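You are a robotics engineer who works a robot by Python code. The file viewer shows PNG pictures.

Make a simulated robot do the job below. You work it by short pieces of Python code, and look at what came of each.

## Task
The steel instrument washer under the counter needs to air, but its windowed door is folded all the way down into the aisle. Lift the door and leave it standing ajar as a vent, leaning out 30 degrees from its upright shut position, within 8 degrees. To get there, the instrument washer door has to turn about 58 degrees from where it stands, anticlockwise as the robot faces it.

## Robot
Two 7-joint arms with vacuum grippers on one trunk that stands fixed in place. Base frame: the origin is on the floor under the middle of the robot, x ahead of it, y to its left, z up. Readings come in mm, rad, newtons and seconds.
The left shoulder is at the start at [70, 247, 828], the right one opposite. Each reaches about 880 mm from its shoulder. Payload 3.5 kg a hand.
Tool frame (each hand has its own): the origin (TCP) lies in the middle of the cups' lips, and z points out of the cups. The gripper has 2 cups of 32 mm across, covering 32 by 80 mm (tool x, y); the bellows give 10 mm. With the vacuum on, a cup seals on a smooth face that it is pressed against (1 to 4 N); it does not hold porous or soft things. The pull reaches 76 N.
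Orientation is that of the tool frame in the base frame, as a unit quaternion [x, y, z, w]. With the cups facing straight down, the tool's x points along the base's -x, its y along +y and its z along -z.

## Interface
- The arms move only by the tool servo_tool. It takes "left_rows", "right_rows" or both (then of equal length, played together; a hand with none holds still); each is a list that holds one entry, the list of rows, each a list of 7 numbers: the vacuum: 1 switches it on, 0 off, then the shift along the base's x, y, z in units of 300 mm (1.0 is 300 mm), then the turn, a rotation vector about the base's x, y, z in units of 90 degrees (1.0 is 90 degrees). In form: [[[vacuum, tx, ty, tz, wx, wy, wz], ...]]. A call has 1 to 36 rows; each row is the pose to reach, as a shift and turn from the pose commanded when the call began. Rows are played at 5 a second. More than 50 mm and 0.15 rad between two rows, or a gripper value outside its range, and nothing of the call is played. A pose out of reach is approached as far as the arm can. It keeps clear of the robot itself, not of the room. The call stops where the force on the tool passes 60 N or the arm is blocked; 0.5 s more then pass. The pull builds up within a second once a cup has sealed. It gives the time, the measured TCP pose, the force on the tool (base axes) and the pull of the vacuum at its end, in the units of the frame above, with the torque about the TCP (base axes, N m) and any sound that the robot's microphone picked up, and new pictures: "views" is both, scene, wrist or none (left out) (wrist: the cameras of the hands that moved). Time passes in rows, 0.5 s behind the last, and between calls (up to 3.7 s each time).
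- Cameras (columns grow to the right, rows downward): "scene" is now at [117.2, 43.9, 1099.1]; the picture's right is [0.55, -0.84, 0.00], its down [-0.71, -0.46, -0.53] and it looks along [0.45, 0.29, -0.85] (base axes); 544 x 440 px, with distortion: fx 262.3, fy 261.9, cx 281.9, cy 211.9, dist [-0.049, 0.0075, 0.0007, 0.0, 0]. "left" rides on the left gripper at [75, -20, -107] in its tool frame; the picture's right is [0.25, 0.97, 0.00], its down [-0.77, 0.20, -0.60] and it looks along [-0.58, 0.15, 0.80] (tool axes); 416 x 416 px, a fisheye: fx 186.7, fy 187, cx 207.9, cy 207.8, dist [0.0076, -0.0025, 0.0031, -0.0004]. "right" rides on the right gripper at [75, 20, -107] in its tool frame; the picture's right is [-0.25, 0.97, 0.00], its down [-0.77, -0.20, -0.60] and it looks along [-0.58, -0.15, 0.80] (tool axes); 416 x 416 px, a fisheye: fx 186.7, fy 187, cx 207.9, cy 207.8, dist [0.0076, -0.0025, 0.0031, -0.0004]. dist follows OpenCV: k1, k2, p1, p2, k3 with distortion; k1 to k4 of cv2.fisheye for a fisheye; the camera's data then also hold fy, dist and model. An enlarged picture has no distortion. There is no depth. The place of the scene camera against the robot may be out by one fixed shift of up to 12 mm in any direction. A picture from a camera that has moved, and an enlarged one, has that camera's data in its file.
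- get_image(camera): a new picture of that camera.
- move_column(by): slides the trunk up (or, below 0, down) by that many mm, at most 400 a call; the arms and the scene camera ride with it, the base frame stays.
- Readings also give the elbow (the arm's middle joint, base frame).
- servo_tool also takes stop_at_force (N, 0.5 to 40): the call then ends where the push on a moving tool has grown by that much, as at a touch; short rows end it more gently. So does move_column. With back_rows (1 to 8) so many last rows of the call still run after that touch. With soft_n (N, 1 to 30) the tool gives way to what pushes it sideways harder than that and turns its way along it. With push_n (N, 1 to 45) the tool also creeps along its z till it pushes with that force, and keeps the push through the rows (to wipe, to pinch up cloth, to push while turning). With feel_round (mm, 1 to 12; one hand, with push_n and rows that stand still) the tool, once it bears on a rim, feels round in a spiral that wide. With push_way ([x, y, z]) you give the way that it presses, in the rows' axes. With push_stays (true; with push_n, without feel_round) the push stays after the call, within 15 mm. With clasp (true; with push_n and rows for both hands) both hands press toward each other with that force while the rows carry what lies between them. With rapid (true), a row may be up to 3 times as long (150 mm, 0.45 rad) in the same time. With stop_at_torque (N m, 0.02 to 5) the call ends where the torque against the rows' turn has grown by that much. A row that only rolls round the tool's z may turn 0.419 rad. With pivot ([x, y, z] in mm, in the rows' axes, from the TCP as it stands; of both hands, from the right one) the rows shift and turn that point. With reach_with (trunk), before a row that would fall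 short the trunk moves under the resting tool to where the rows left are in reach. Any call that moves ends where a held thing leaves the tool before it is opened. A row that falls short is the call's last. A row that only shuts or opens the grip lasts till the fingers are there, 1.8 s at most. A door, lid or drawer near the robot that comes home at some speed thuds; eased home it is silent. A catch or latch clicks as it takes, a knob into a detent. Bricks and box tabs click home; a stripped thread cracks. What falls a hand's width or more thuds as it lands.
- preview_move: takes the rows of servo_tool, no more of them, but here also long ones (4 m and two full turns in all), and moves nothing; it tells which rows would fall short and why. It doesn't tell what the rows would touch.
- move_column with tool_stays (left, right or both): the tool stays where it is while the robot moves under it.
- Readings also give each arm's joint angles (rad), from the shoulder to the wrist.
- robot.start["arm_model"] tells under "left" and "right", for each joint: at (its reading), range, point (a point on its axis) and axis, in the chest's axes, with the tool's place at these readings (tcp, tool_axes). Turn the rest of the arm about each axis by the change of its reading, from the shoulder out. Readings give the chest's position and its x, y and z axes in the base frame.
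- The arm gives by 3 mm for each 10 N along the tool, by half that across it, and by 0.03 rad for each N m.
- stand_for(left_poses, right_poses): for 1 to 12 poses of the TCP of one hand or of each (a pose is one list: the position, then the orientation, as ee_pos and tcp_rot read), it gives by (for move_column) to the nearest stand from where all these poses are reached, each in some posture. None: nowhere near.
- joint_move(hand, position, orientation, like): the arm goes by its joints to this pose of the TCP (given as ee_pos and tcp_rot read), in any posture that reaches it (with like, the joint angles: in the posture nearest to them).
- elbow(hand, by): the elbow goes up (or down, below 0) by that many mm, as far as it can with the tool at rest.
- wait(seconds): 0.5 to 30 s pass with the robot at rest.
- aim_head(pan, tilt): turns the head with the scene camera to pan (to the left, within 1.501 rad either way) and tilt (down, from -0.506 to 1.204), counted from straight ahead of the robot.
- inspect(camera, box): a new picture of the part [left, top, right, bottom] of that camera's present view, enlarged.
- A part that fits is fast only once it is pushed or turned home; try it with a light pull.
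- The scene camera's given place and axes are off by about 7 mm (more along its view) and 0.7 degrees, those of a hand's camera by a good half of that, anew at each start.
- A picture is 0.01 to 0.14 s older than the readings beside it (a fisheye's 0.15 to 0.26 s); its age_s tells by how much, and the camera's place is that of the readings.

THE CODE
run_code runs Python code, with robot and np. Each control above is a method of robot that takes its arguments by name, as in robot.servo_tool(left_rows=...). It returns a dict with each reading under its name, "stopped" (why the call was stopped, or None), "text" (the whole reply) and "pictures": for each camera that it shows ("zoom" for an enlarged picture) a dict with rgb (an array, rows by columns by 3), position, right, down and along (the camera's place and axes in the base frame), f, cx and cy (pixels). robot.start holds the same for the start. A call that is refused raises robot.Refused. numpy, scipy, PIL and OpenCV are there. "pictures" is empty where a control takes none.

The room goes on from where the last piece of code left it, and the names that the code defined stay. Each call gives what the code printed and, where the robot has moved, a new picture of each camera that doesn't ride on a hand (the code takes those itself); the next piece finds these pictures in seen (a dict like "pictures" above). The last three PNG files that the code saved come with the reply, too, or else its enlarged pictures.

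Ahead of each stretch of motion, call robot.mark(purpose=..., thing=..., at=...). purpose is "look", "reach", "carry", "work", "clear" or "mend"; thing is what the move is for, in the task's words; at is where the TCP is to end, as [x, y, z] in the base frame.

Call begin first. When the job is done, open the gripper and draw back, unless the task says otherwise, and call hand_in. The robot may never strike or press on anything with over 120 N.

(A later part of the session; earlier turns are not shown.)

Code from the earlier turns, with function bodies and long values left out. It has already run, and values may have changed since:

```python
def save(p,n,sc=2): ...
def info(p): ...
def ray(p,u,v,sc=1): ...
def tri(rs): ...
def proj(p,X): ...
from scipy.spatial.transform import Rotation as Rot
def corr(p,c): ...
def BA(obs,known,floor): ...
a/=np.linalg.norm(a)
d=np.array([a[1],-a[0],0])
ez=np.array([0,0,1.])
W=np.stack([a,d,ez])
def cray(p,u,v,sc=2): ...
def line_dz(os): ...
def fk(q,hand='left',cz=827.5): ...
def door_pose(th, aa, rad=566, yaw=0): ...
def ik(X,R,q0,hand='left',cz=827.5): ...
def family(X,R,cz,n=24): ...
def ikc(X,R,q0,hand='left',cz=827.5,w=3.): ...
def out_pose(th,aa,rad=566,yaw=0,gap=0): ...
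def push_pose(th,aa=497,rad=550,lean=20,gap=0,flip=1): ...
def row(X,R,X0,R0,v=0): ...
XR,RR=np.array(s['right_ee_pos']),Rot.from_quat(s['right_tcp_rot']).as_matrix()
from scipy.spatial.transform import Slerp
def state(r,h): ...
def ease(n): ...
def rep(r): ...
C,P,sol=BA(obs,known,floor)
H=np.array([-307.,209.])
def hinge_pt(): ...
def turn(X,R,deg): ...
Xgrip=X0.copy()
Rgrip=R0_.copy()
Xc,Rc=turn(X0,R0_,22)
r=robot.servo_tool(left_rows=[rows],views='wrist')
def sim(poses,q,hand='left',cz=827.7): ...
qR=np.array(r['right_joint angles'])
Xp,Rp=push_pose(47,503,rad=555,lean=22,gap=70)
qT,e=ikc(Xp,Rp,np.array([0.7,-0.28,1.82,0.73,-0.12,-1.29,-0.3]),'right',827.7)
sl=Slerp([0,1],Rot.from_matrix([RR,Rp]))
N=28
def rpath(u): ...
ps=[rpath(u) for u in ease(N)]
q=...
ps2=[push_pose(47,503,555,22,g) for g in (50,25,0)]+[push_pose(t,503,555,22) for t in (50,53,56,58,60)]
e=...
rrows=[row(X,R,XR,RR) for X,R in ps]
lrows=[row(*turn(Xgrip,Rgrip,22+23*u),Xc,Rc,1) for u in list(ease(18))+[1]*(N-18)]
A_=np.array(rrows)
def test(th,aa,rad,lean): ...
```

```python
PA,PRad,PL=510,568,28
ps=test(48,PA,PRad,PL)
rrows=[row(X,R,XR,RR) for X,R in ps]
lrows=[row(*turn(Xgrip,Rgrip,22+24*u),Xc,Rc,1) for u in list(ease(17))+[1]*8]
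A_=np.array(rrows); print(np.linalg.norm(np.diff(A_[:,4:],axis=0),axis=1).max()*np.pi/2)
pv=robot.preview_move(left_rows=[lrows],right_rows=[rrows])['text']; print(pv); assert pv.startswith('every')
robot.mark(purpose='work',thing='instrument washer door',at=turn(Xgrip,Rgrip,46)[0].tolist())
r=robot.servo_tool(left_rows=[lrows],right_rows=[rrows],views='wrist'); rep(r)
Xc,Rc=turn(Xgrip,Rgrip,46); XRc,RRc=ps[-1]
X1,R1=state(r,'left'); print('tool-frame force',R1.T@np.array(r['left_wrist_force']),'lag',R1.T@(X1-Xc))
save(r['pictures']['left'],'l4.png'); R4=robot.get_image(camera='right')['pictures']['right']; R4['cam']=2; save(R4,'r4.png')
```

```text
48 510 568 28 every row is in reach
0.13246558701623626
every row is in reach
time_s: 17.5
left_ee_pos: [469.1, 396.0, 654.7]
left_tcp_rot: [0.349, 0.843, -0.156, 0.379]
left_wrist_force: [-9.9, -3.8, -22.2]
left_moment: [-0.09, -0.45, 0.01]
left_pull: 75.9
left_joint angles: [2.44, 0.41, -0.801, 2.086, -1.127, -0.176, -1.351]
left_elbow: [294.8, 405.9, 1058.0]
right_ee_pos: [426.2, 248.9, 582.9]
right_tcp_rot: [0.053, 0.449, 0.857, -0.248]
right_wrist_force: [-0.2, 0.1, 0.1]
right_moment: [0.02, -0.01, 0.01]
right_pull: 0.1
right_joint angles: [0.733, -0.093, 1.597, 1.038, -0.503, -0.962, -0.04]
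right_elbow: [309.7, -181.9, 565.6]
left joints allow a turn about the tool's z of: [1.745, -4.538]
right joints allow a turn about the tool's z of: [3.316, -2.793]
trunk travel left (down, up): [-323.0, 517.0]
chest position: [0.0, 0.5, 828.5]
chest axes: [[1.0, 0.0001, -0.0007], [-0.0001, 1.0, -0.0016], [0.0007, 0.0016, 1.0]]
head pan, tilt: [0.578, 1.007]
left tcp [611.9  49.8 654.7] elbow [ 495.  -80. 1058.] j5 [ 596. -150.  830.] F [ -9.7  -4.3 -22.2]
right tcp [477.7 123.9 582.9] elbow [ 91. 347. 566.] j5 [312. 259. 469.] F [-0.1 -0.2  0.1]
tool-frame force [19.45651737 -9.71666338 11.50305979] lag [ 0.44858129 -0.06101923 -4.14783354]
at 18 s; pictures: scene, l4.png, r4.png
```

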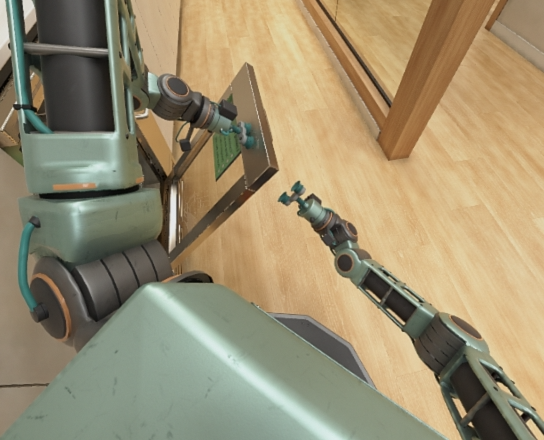

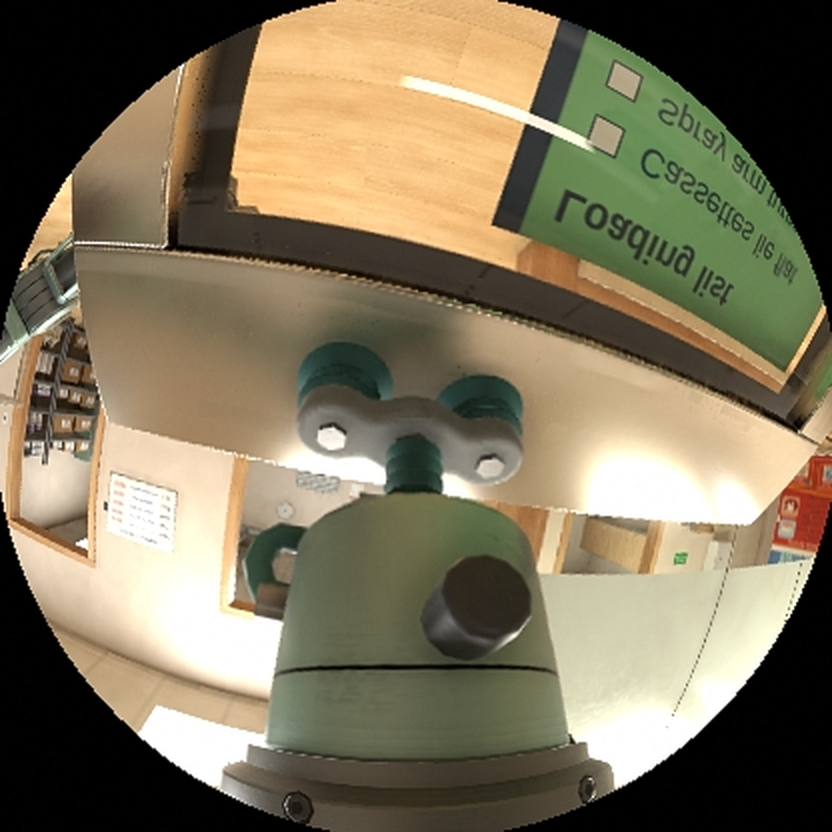

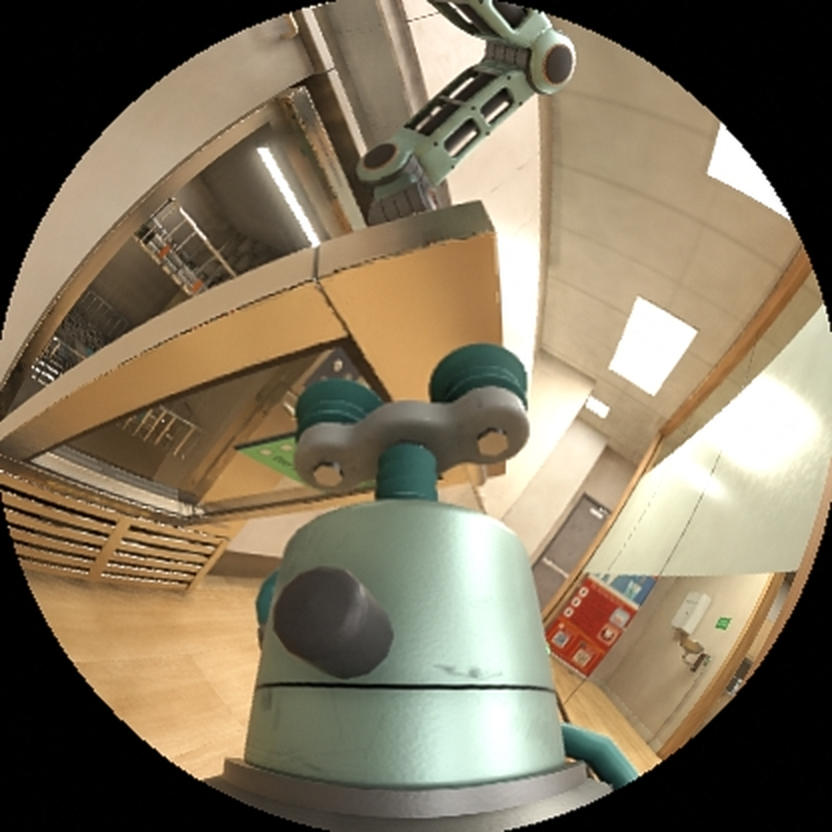

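```python
def dpt(th,aa,rad,off):
    t=np.radians(th); r_=np.cos(t)*d+np.sin(t)*ez; n=-np.sin(t)*d+np.cos(t)*ez
    return aa*a+hinge_pt()+rad*r_+off*n
Z15=robot.inspect(camera='scene',box=[220,50,330,210])['pictures']['zoom']; Z15['cam']=0; save(Z15,'z15.png',2)
for nm,v in {'tipN in':(476,613,29),'tipN out':(476,613,0),'railN in':(476,531,29),'railN out':(476,531,0),'tipF in':(891,613,29),'tipF out':(891,613,0)}.items():
    X=dpt(48,*v); print(nm,(W@X).round(),(proj(corr(R4,C[2]),X)*2+.5).round(),(proj(corr(Z15,C[0]),X)*2+.5).round())
from scipy.interpolate import CubicSpline
nL=-Rc[:,2]
Xend=W.T@np.array([625,30,870.]); Rend=turn(Xgrip,Rgrip,8)[1]
ctrl=np.array([Xc,Xc+60*nL,W.T@np.array([618,10,790.]),Xend])
slL=Slerp([0,1],Rot.from_matrix([Rc,Rend]))
def lpath(u):
    b=np.array([(1-u)**3,3*u*(1-u)**2,3*u*u*(1-u),u**3]); return b@ctrl, slL(u**1.3).as_matrix()
lp=[lpath(u) for u in ease(12)]
for (X,R),(q,e,p) in zip(lp,sim(lp,r['left_joint angles'])): print(round(e,1),q.round(2),'el',p[3].round(),'j5',p[4].round(),'tcp',(W@X).round(),'cam',(W@(X+R@[75,-20,-107])).round())
```

```text
tipN in [476.  82. 684.] [[475. 210.]] [[521. 650.]]
tipN out [476. 103. 665.] [[490. 245.]] [[576. 675.]]
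railN in [476.  27. 623.] [[319. 253.]] [[398. 768.]]
railN out [476.  48. 604.] [[316. 291.]] [[453. 787.]]
tipF in [891.  82. 684.] [[500. 459.]] [[390.  76.]]
tipF out [891. 103. 665.] [[504. 478.]] [[434. 108.]]
0.0 [ 2.44  0.4  -0.8   2.08 -1.12 -0.19 -1.33] el [ 495.  -81. 1059.] j5 [ 599. -148.  832.] tcp [612.  51. 655.] cam [592. -79. 672.]
0.0 [ 2.46  0.39 -0.83  2.08 -1.12 -0.22 -1.32] el [ 489.  -81. 1066.] j5 [ 597. -152.  842.] tcp [612.  44. 662.] cam [592. -85. 681.]
0.0 [ 2.5   0.35 -0.87  2.09 -1.11 -0.26 -1.3 ] el [ 477.  -78. 1078.] j5 [ 594. -154.  861.] tcp [612.  36. 675.] cam [593. -93. 699.]
0.0 [ 2.54  0.3  -0.91  2.09 -1.1  -0.31 -1.25] el [ 459.  -72. 1094.] j5 [ 591. -152.  887.] tcp [613.  27. 694.] cam [ 593. -100.  725.]
0.0 [ 2.59  0.22 -0.94  2.07 -1.08 -0.39 -1.19] el [ 436.  -61. 1110.] j5 [ 588. -146.  920.] tcp [614.  21. 718.] cam [ 595. -103.  758.]
0.0 [ 2.64  0.14 -0.97  2.04 -1.06 -0.48 -1.11] el [ 410.  -49. 1125.] j5 [ 585. -135.  956.] tcp [616.  17. 746.] cam [ 596. -103.  796.]
0.0 [ 2.67  0.07 -0.98  1.99 -1.05 -0.58 -1.01] el [ 385.  -37. 1136.] j5 [ 583. -120.  993.] tcp [618.  17. 776.] cam [598. -99. 837.]
0.0 [ 2.7   0.01 -0.97  1.93 -1.05 -0.69 -0.92] el [ 364.  -28. 1143.] j5 [ 582. -103. 1026.] tcp [620.  19. 806.] cam [600. -91. 877.]
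0.0 [ 2.72 -0.03 -0.96  1.86 -1.04 -0.79 -0.84] el [ 350.  -22. 1147.] j5 [ 582.  -86. 1054.] tcp [622.  22. 832.] cam [602. -81. 911.]
0.0 [ 2.73 -0.05 -0.94  1.79 -1.05 -0.87 -0.77] el [ 342.  -18. 1149.] j5 [ 583.  -72. 1075.] tcp [623.  26. 852.] cam [604. -72. 939.]
0.0 [ 2.74 -0.06 -0.92  1.74 -1.05 -0.94 -0.72] el [ 338.  -16. 1150.] j5 [ 584.  -61. 1089.] tcp [625.  29. 865.] cam [605. -65. 956.]
0.0 [ 2.74 -0.06 -0.91  1.73 -1.05 -0.96 -0.7 ] el [ 337.  -16. 1150.] j5 [ 585.  -58. 1093.] tcp [625.  30. 870.] cam [605. -62. 963.]
at 18 s; pictures: z15.png
```

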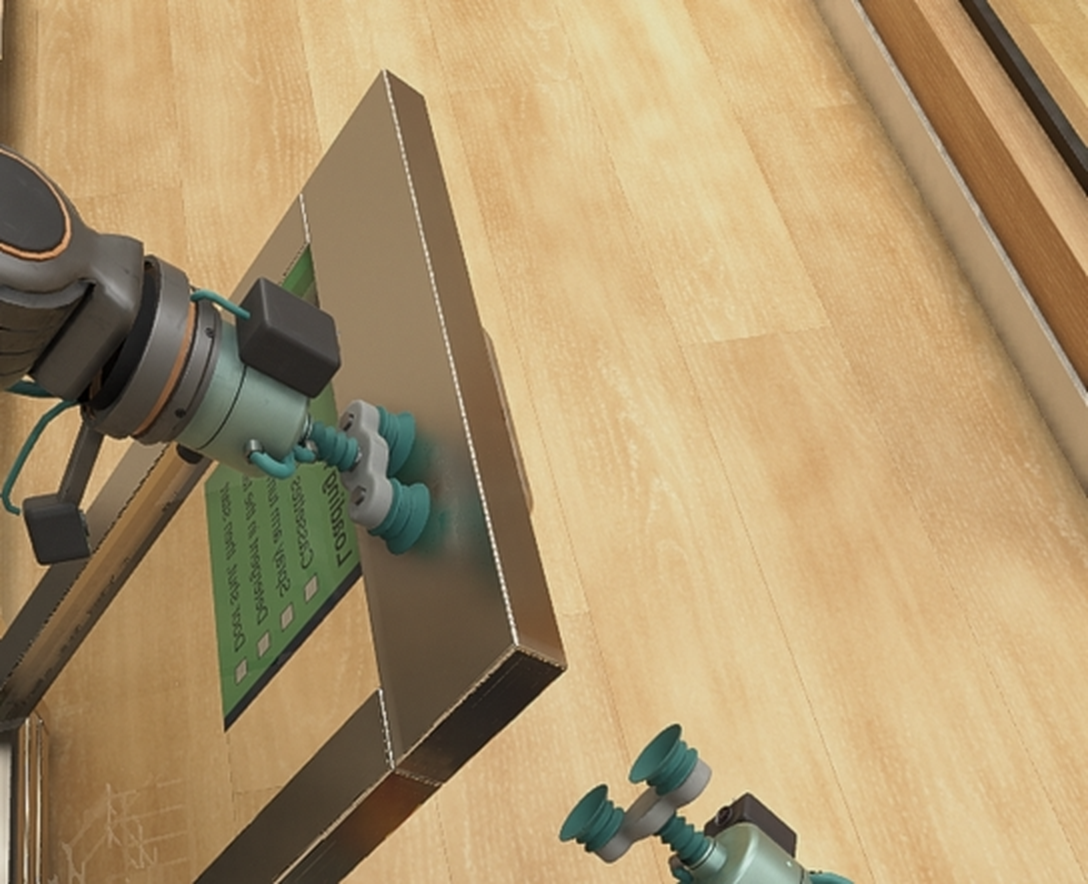

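```python
Xrel=Xc+2.5*Rc[:,0]+2*Rc[:,2]   # ease the side load before letting go
lrows=[row(Xc+(Xrel-Xc)*u,Rc,Xc,Rc,1) for u in ease(4)]+[row(Xrel,Rc,Xc,Rc,0)]*2
ctrl[0]=Xrel
lp=[lpath(u) for u in ease(11)]
lrows+=[row(X,R,Xc,Rc,0) for X,R in lp]
rp=[push_pose(48,PA,PRad,PL,70*(1-u)) for u in list(ease(6))+[1]*11]
rrows=[row(X,R,XRc,RRc) for X,R in rp]
pv=robot.preview_move(left_rows=[lrows],right_rows=[rrows])['text']; print(pv); assert pv.startswith('every')
robot.mark(purpose='reach',thing='instrument washer door',at=rp[-1][0].tolist())
r=robot.servo_tool(left_rows=[lrows[:6]],right_rows=[rrows[:6]]); rep(r)
XRc,RRc=rp[-1]
if r['stopped'] is None and r['left_pull']<5:
    robot.mark(purpose='clear',thing='instrument washer door',at=Xend.tolist())
    r=robot.servo_tool(left_rows=[[row(X,R,Xrel,Rc,0) for X,R in lp]]); rep(r)
Z16=robot.inspect(camera='scene',box=[220,50,330,210])['pictures']['zoom']; Z16['cam']=0; save(Z16,'z16.png',2)
R5=robot.get_image(camera='right')['pictures']['right']; R5['cam']=2; save(R5,'r5.png')
```

```text
every row is in reach
time_s: 19.4
left_ee_pos: [471.3, 393.8, 653.7]
left_tcp_rot: [0.35, 0.845, -0.153, 0.375]
left_wrist_force: [-0.6, 0.3, 1.4]
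left_moment: [-0.02, 0.01, 0.05]
left_pull: 0.1
left_joint angles: [2.433, 0.405, -0.794, 2.077, -1.122, -0.173, -1.342]
left_elbow: [295.3, 405.8, 1056.7]
right_ee_pos: [414.4, 303.6, 626.4]
right_tcp_rot: [0.052, 0.45, 0.856, -0.249]
right_wrist_force: [-0.2, 0.3, 1.3]
right_moment: [-0.01, -0.01, 0.01]
right_pull: 0.0
right_joint angles: [0.782, -0.209, 1.593, 1.012, -0.482, -0.86, -0.049]
right_elbow: [311.6, -140.9, 587.2]
left joints allow a turn about the tool's z of: [1.571, -4.538]
right joints allow a turn about the tool's z of: [1.745, -1.745]
trunk travel left (down, up): [-323.0, 517.0]
chest position: [1.5, 0.2, 829.3]
chest axes: [[1.0, -0.0001, -0.0001], [0.0001, 1.0, -0.0002], [0.0001, 0.0002, 1.0]]
head pan, tilt: [0.578, 1.007]
left tcp [611.9  52.9 653.7] elbow [ 496.  -80. 1057.] j5 [ 599. -147.  830.] F [-0.2 -0.6  1.4]
right tcp [507.9  76.8 626.4] elbow [122. 320. 587.] j5 [345. 219. 507.] F [ 0.1 -0.4  1.3]
time_s: 21.9
left_ee_pos: [465.4, 420.4, 872.6]
left_tcp_rot: [0.381, 0.921, -0.033, 0.079]
left_wrist_force: [-0.3, 0.1, 0.6]
left_moment: [-0.03, -0.01, 0.02]
left_pull: 0.0
left_joint angles: [2.754, -0.058, -0.901, 1.721, -1.028, -0.967, -0.705]
left_elbow: [223.7, 249.8, 1151.2]
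right_ee_pos: [415.5, 303.8, 628.0]
right_tcp_rot: [0.053, 0.449, 0.857, -0.248]
right_wrist_force: [0.1, -0.6, -0.6]
right_moment: [0.03, 0.0, -0.02]
right_pull: 0.1
right_joint angles: [0.782, -0.211, 1.593, 1.011, -0.482, -0.86, -0.047]
right_elbow: [312.1, -138.3, 587.0]
left joints allow a turn about the tool's z of: [2.443, -4.014]
trunk travel left (down, up): [-323.0, 517.0]
chest position: [1.4, 0.2, 829.3]
chest axes: [[1.0, 0.0, -0.0001], [0.0, 1.0, -0.0002], [0.0001, 0.0002, 1.0]]
head pan, tilt: [0.578, 1.007]
left tcp [626.4  29.9 872.6] elbow [ 335.  -19. 1151.] j5 [ 584.  -58. 1097.] F [-0.1 -0.3  0.6]
right tcp [508.9  77.4 628. ] elbow [124. 318. 587.] j5 [345. 218. 507.] F [-0.4  0.5 -0.6]
at 22 s; pictures: scene, z16.png, r5.png
```

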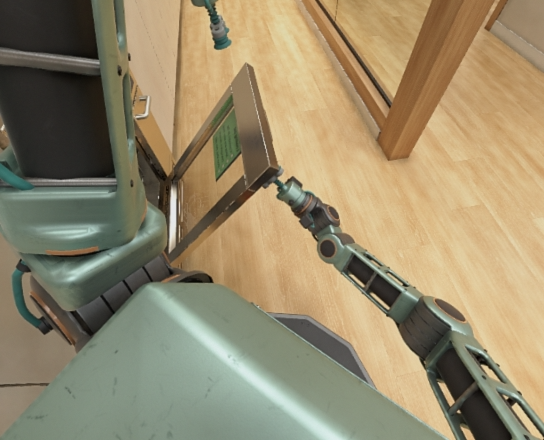

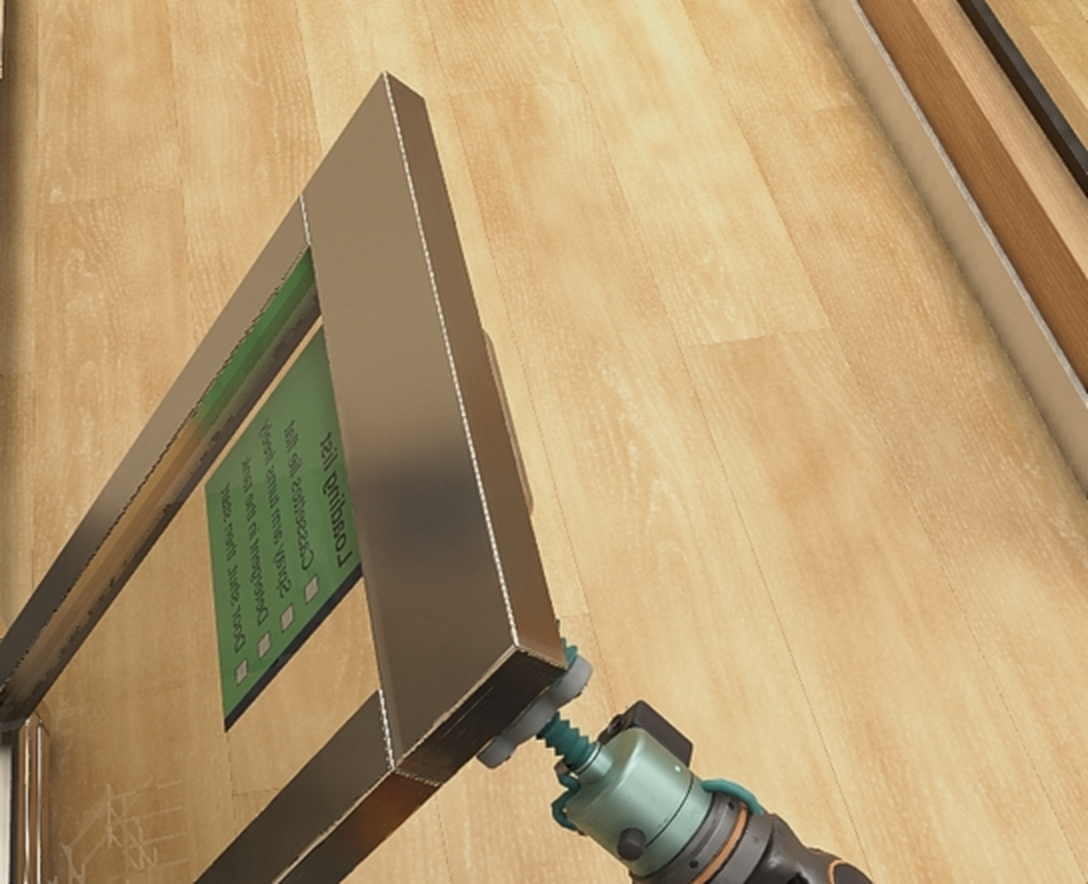

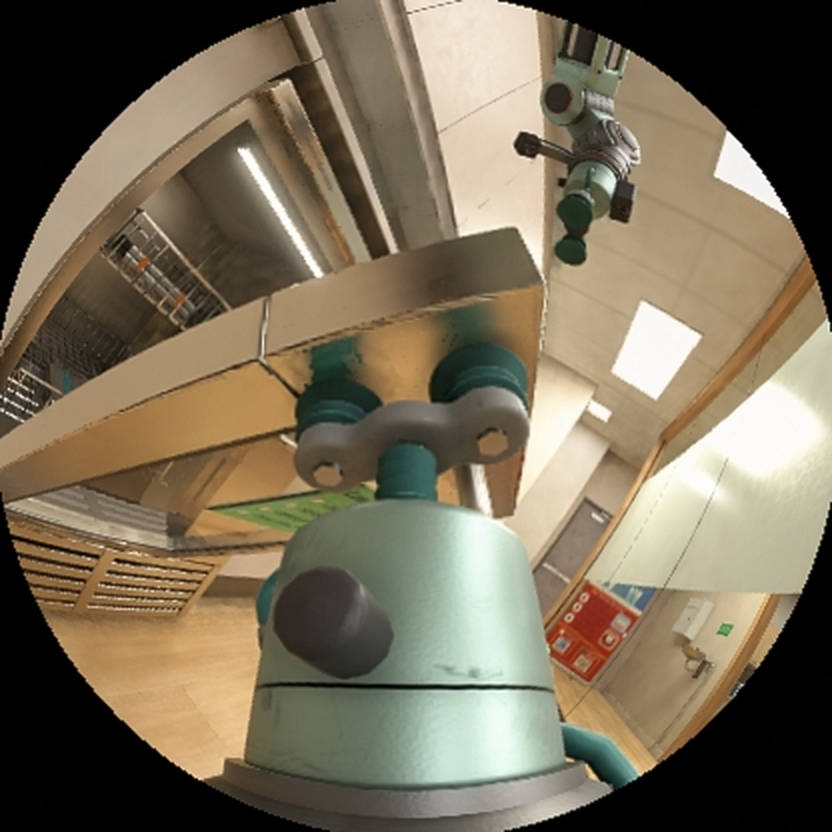

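```python
rp=[push_pose(48+12.7*u,PA,PRad-1.5*u,PL) for u in ease(13)]
rrows=[row(X,R,XRc,RRc) for X,R in rp]
pv=robot.preview_move(right_rows=[rrows])['text']; print(pv); assert pv.startswith('every')
robot.mark(purpose='work',thing='instrument washer door',at=rp[-1][0].tolist())
r=robot.servo_tool(right_rows=[rrows]); rep(r)
XRc,RRc=rp[-1]
Z17=robot.inspect(camera='scene',box=[150,25,300,275])['pictures']['zoom']; Z17['cam']=0; save(Z17,'z17.png',2)
R6=robot.get_image(camera='right')['pictures']['right']; R6['cam']=2; save(R6,'r6.png')
L6=robot.get_image(camera='left')['pictures']['left']; L6['cam']=1; save(L6,'l6.png')
for th in (58,60,62):
    print(th,[(proj(corr(Z17,C[0]),dpt(th,aa,612,29))*2+.5).round().tolist() for aa in (476,891)],[(proj(corr(L6,C[1]),dpt(th,aa,612,29))*2+.5).round().tolist() for aa in (476,891)])
```

```text
every row is in reach
time_s: 24.8
left_ee_pos: [466.9, 420.1, 873.6]
left_tcp_rot: [0.381, 0.921, -0.034, 0.08]
left_wrist_force: [-0.2, 0.0, 0.9]
left_moment: [0.04, 0.01, 0.02]
left_pull: 0.1
left_joint angles: [2.754, -0.054, -0.899, 1.717, -1.028, -0.967, -0.703]
left_elbow: [223.5, 250.3, 1154.3]
right_ee_pos: [347.9, 371.8, 698.2]
right_tcp_rot: [0.007, 0.533, 0.82, -0.208]
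right_wrist_force: [8.5, -5.4, -5.7]
right_moment: [0.09, -0.1, 0.16]
right_pull: 0.0
right_joint angles: [0.983, -0.269, 1.487, 1.257, -0.367, -0.463, -0.178]
right_elbow: [350.4, -122.1, 642.5]
right joints allow a turn about the tool's z of: [1.222, -3.316]
trunk travel left (down, up): [-323.0, 517.0]
chest position: [0.6, 0.8, 829.2]
chest axes: [[1.0, 0.0, -0.0014], [0.0, 1.0, 0.0], [0.0014, 0.0, 1.0]]
head pan, tilt: [0.578, 1.007]
left tcp [627.3  31.2 873.6] elbow [ 335.  -20. 1154.] j5 [ 585.  -58. 1097.] F [-0.1 -0.1  0.9]
right tcp [508.9 -18.4 698.2] elbow [162. 334. 642.] j5 [358. 170. 601.] F [ 2.2  9.8 -5.7]
58 [[[539.0, 461.0]], [[501.0, 82.0]]] [[[201.0, 163.0]], [[732.0, 333.0]]]
60 [[[499.0, 452.0]], [[473.0, 71.0]]] [[[194.0, 137.0]], [[751.0, 323.0]]]
62 [[[458.0, 444.0]], [[444.0, 60.0]]] [[[187.0, 108.0]], [[771.0, 313.0]]]
at 25 s; pictures: scene, z17.png, r6.png, l6.png
```

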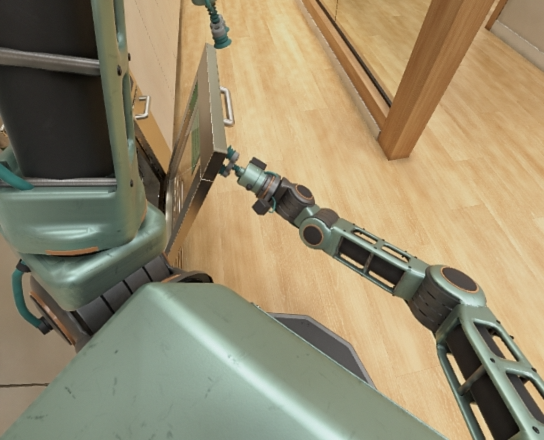

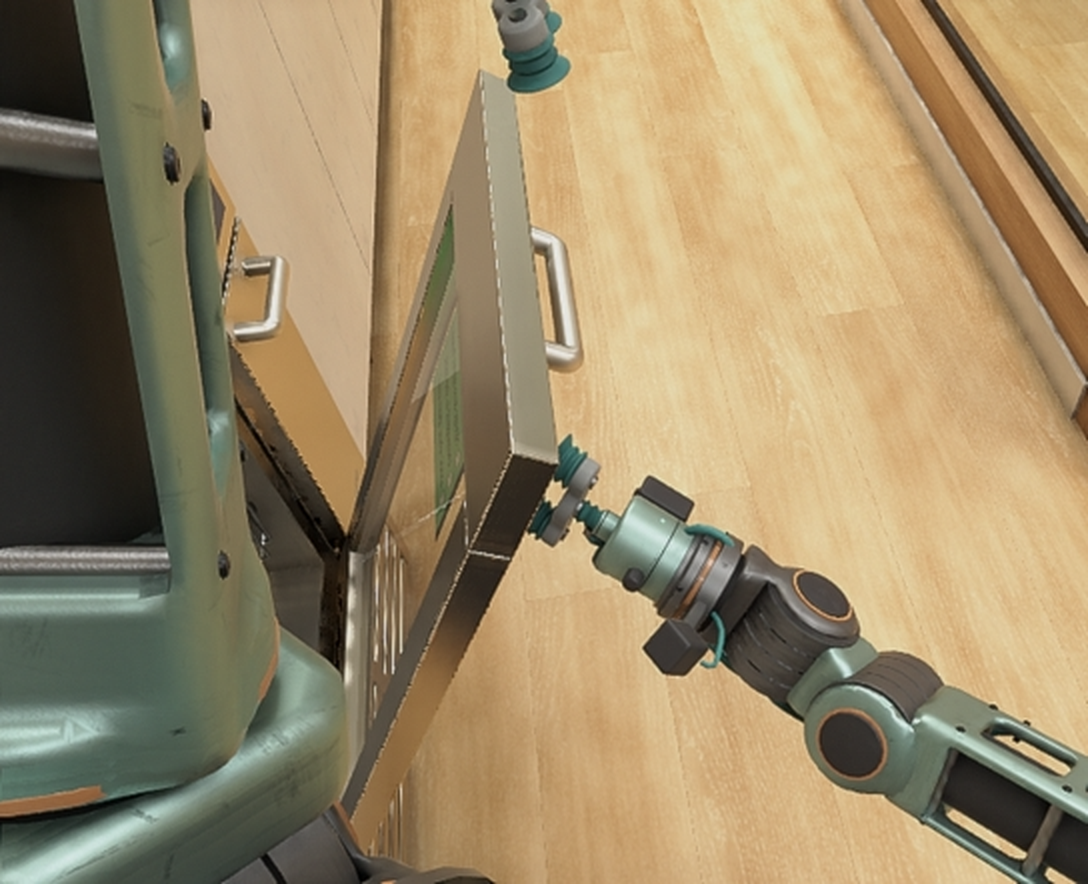

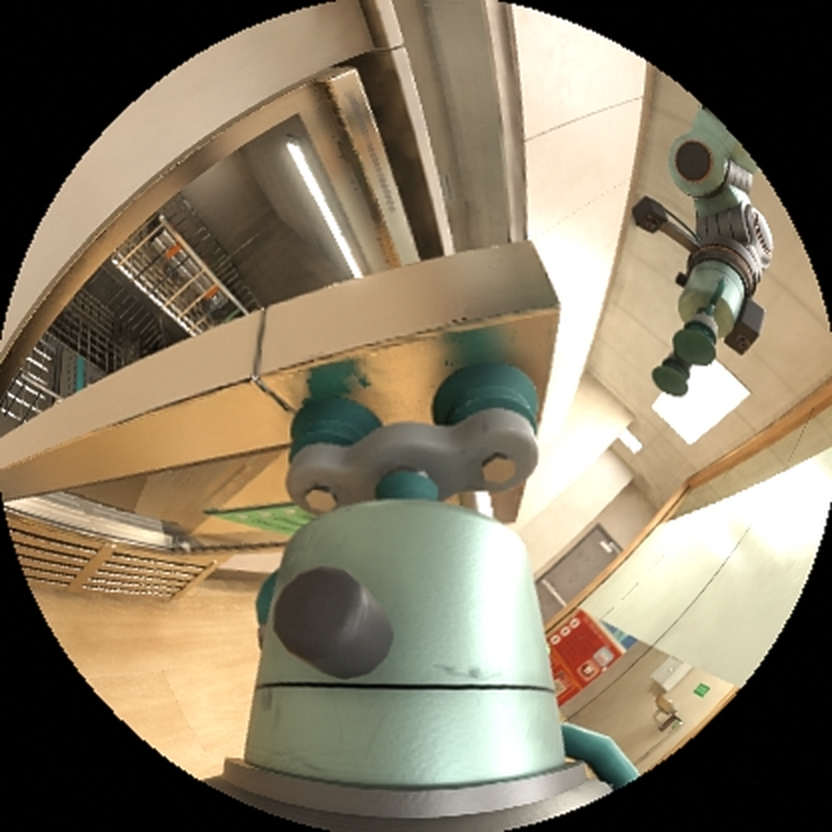

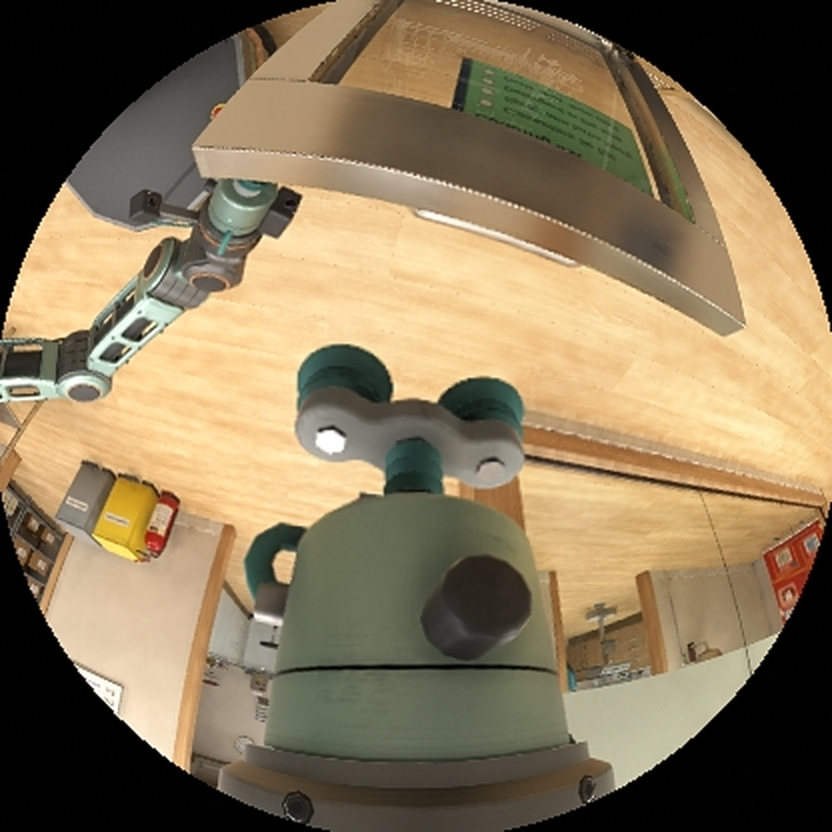

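```python
Xo=XRc+W.T@np.array([-55,135,-35.])
rrows=[row(XRc+(Xo-XRc)*u,RRc,XRc,RRc) for u in ease(8)]
pv=robot.preview_move(right_rows=[rrows])['text']; print(pv); assert pv.startswith('every')
robot.mark(purpose='clear',thing='instrument washer door',at=Xo.tolist())
r=robot.servo_tool(right_rows=[rrows]); rep(r)
Z18=robot.inspect(camera='scene',box=[150,25,300,275])['pictures']['zoom']; Z18['cam']=0; save(Z18,'z18.png',2)
L7=robot.get_image(camera='left')['pictures']['left']; L7['cam']=1; save(L7,'l7.png')
R7=robot.get_image(camera='right')['pictures']['right']; R7['cam']=2; save(R7,'r7.png')
```

```text
every row is in reach
time_s: 26.9
left_ee_pos: [466.3, 420.2, 873.8]
left_tcp_rot: [0.381, 0.921, -0.033, 0.08]
left_wrist_force: [0.3, 0.6, -0.7]
left_moment: [0.01, 0.02, 0.0]
left_pull: 0.0
left_joint angles: [2.758, -0.052, -0.899, 1.716, -1.03, -0.972, -0.702]
left_elbow: [224.5, 253.8, 1153.0]
right_ee_pos: [399.3, 240.0, 665.9]
right_tcp_rot: [0.007, 0.533, 0.82, -0.208]
right_wrist_force: [-0.5, 0.3, 0.0]
right_moment: [0.03, 0.01, -0.02]
right_pull: 0.0
right_joint angles: [0.997, 0.086, 1.477, 1.494, -0.398, -0.578, -0.141]
right_elbow: [370.4, -246.4, 630.1]
right joints allow a turn about the tool's z of: [3.84, -3.316]
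trunk travel left (down, up): [-323.0, 517.0]
chest position: [0.1, 1.0, 825.6]
chest axes: [[1.0, 0.0, -0.0002], [0.0, 1.0, -0.0002], [0.0002, 0.0002, 1.0]]
head pan, tilt: [0.578, 1.007]
left tcp [626.9  30.7 873.8] elbow [ 338.  -22. 1153.] j5 [ 585.  -59. 1094.] F [ 0.6 -0.2 -0.7]
right tcp [452.4 111.3 665.9] elbow [ 89. 436. 630.] j5 [297. 295. 570.] F [-0.1 -0.6  0. ]
at 27 s; pictures: scene, z18.png, l7.png, r7.png
```

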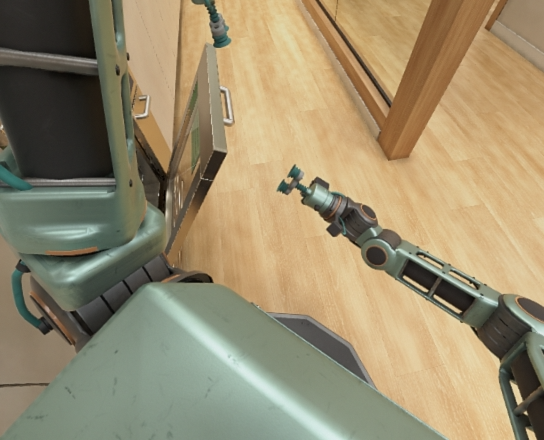

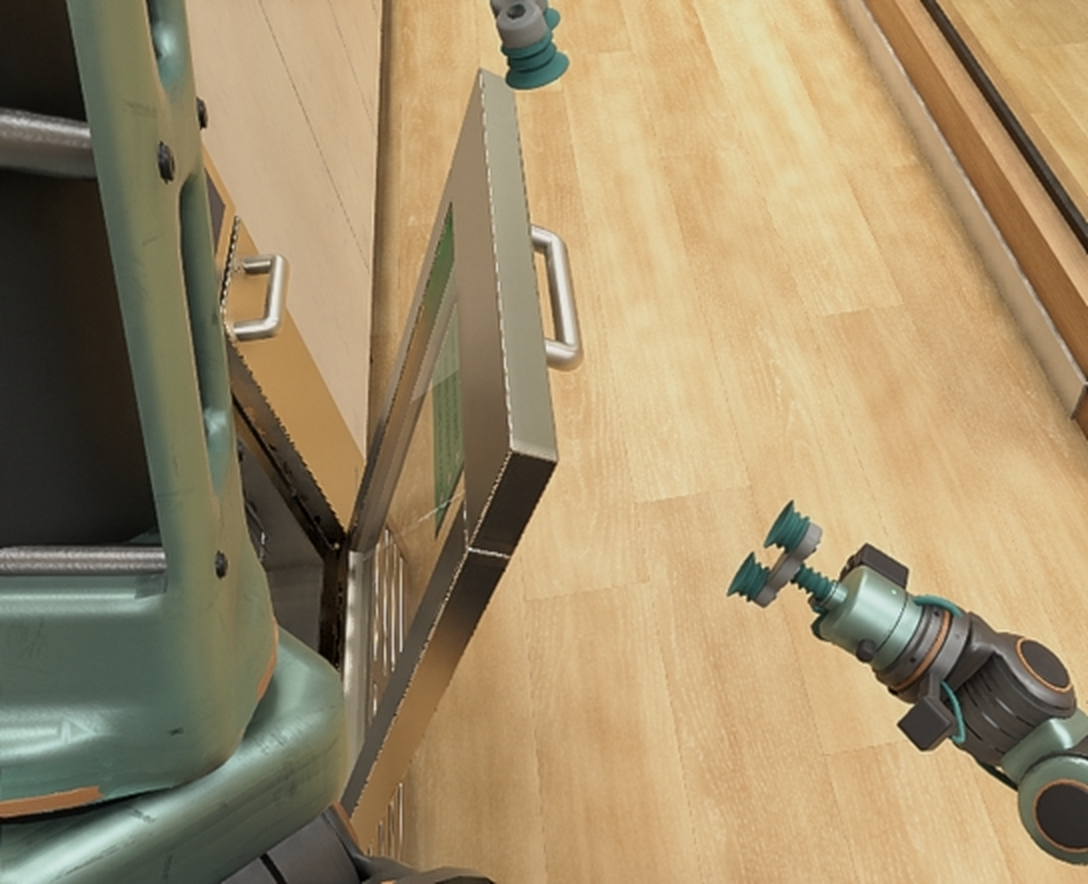

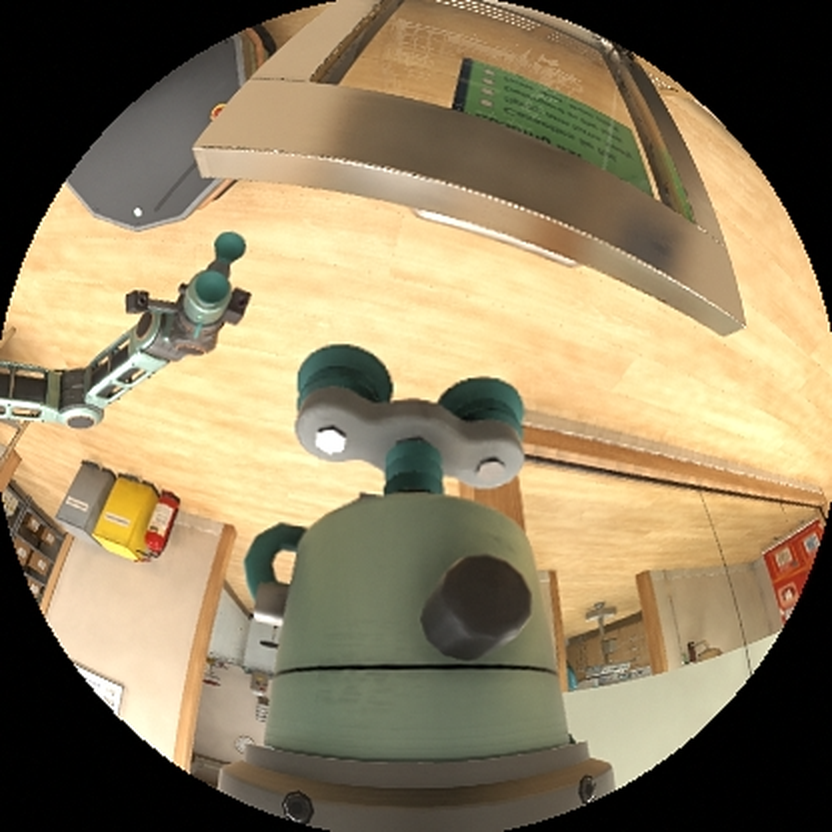

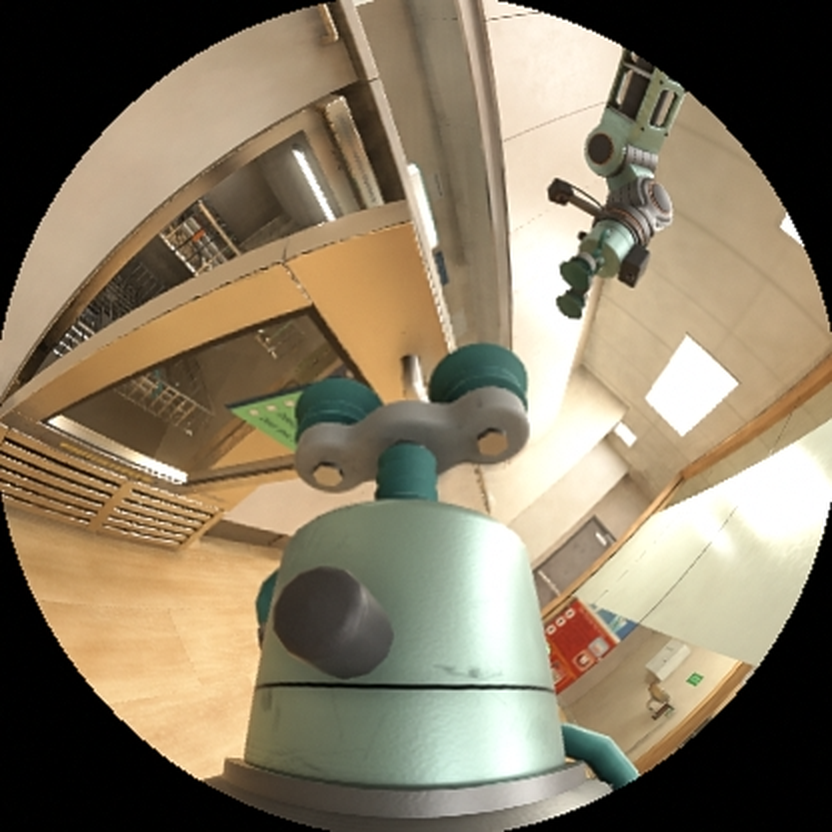

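```python
for nm,o in {'near':[(Z18,513,452),(L7,192,147),(R7,407,199)],'far':[(Z18,481,68),(L7,745,325)]}.items():
    X,e=tri([cray(*x) for x in o]); w=W@X; v=w[1:]-H
    print(nm,w.round(1),e,'from upright',round(90-np.degrees(np.arctan2(v[1],v[0])-np.arcsin(29/np.linalg.norm(v))),1))
```

```text
near [473.9 -20.3 752.5] [0.8, 0.7, 0.2] from upright 30.5
far [887.7 -21.6 753.8] [1.8, 1.8] from upright 30.4
at 27 s; pictures: none, as the robot has not moved
```

Request:
hand_in()

```text
Handed in.
```

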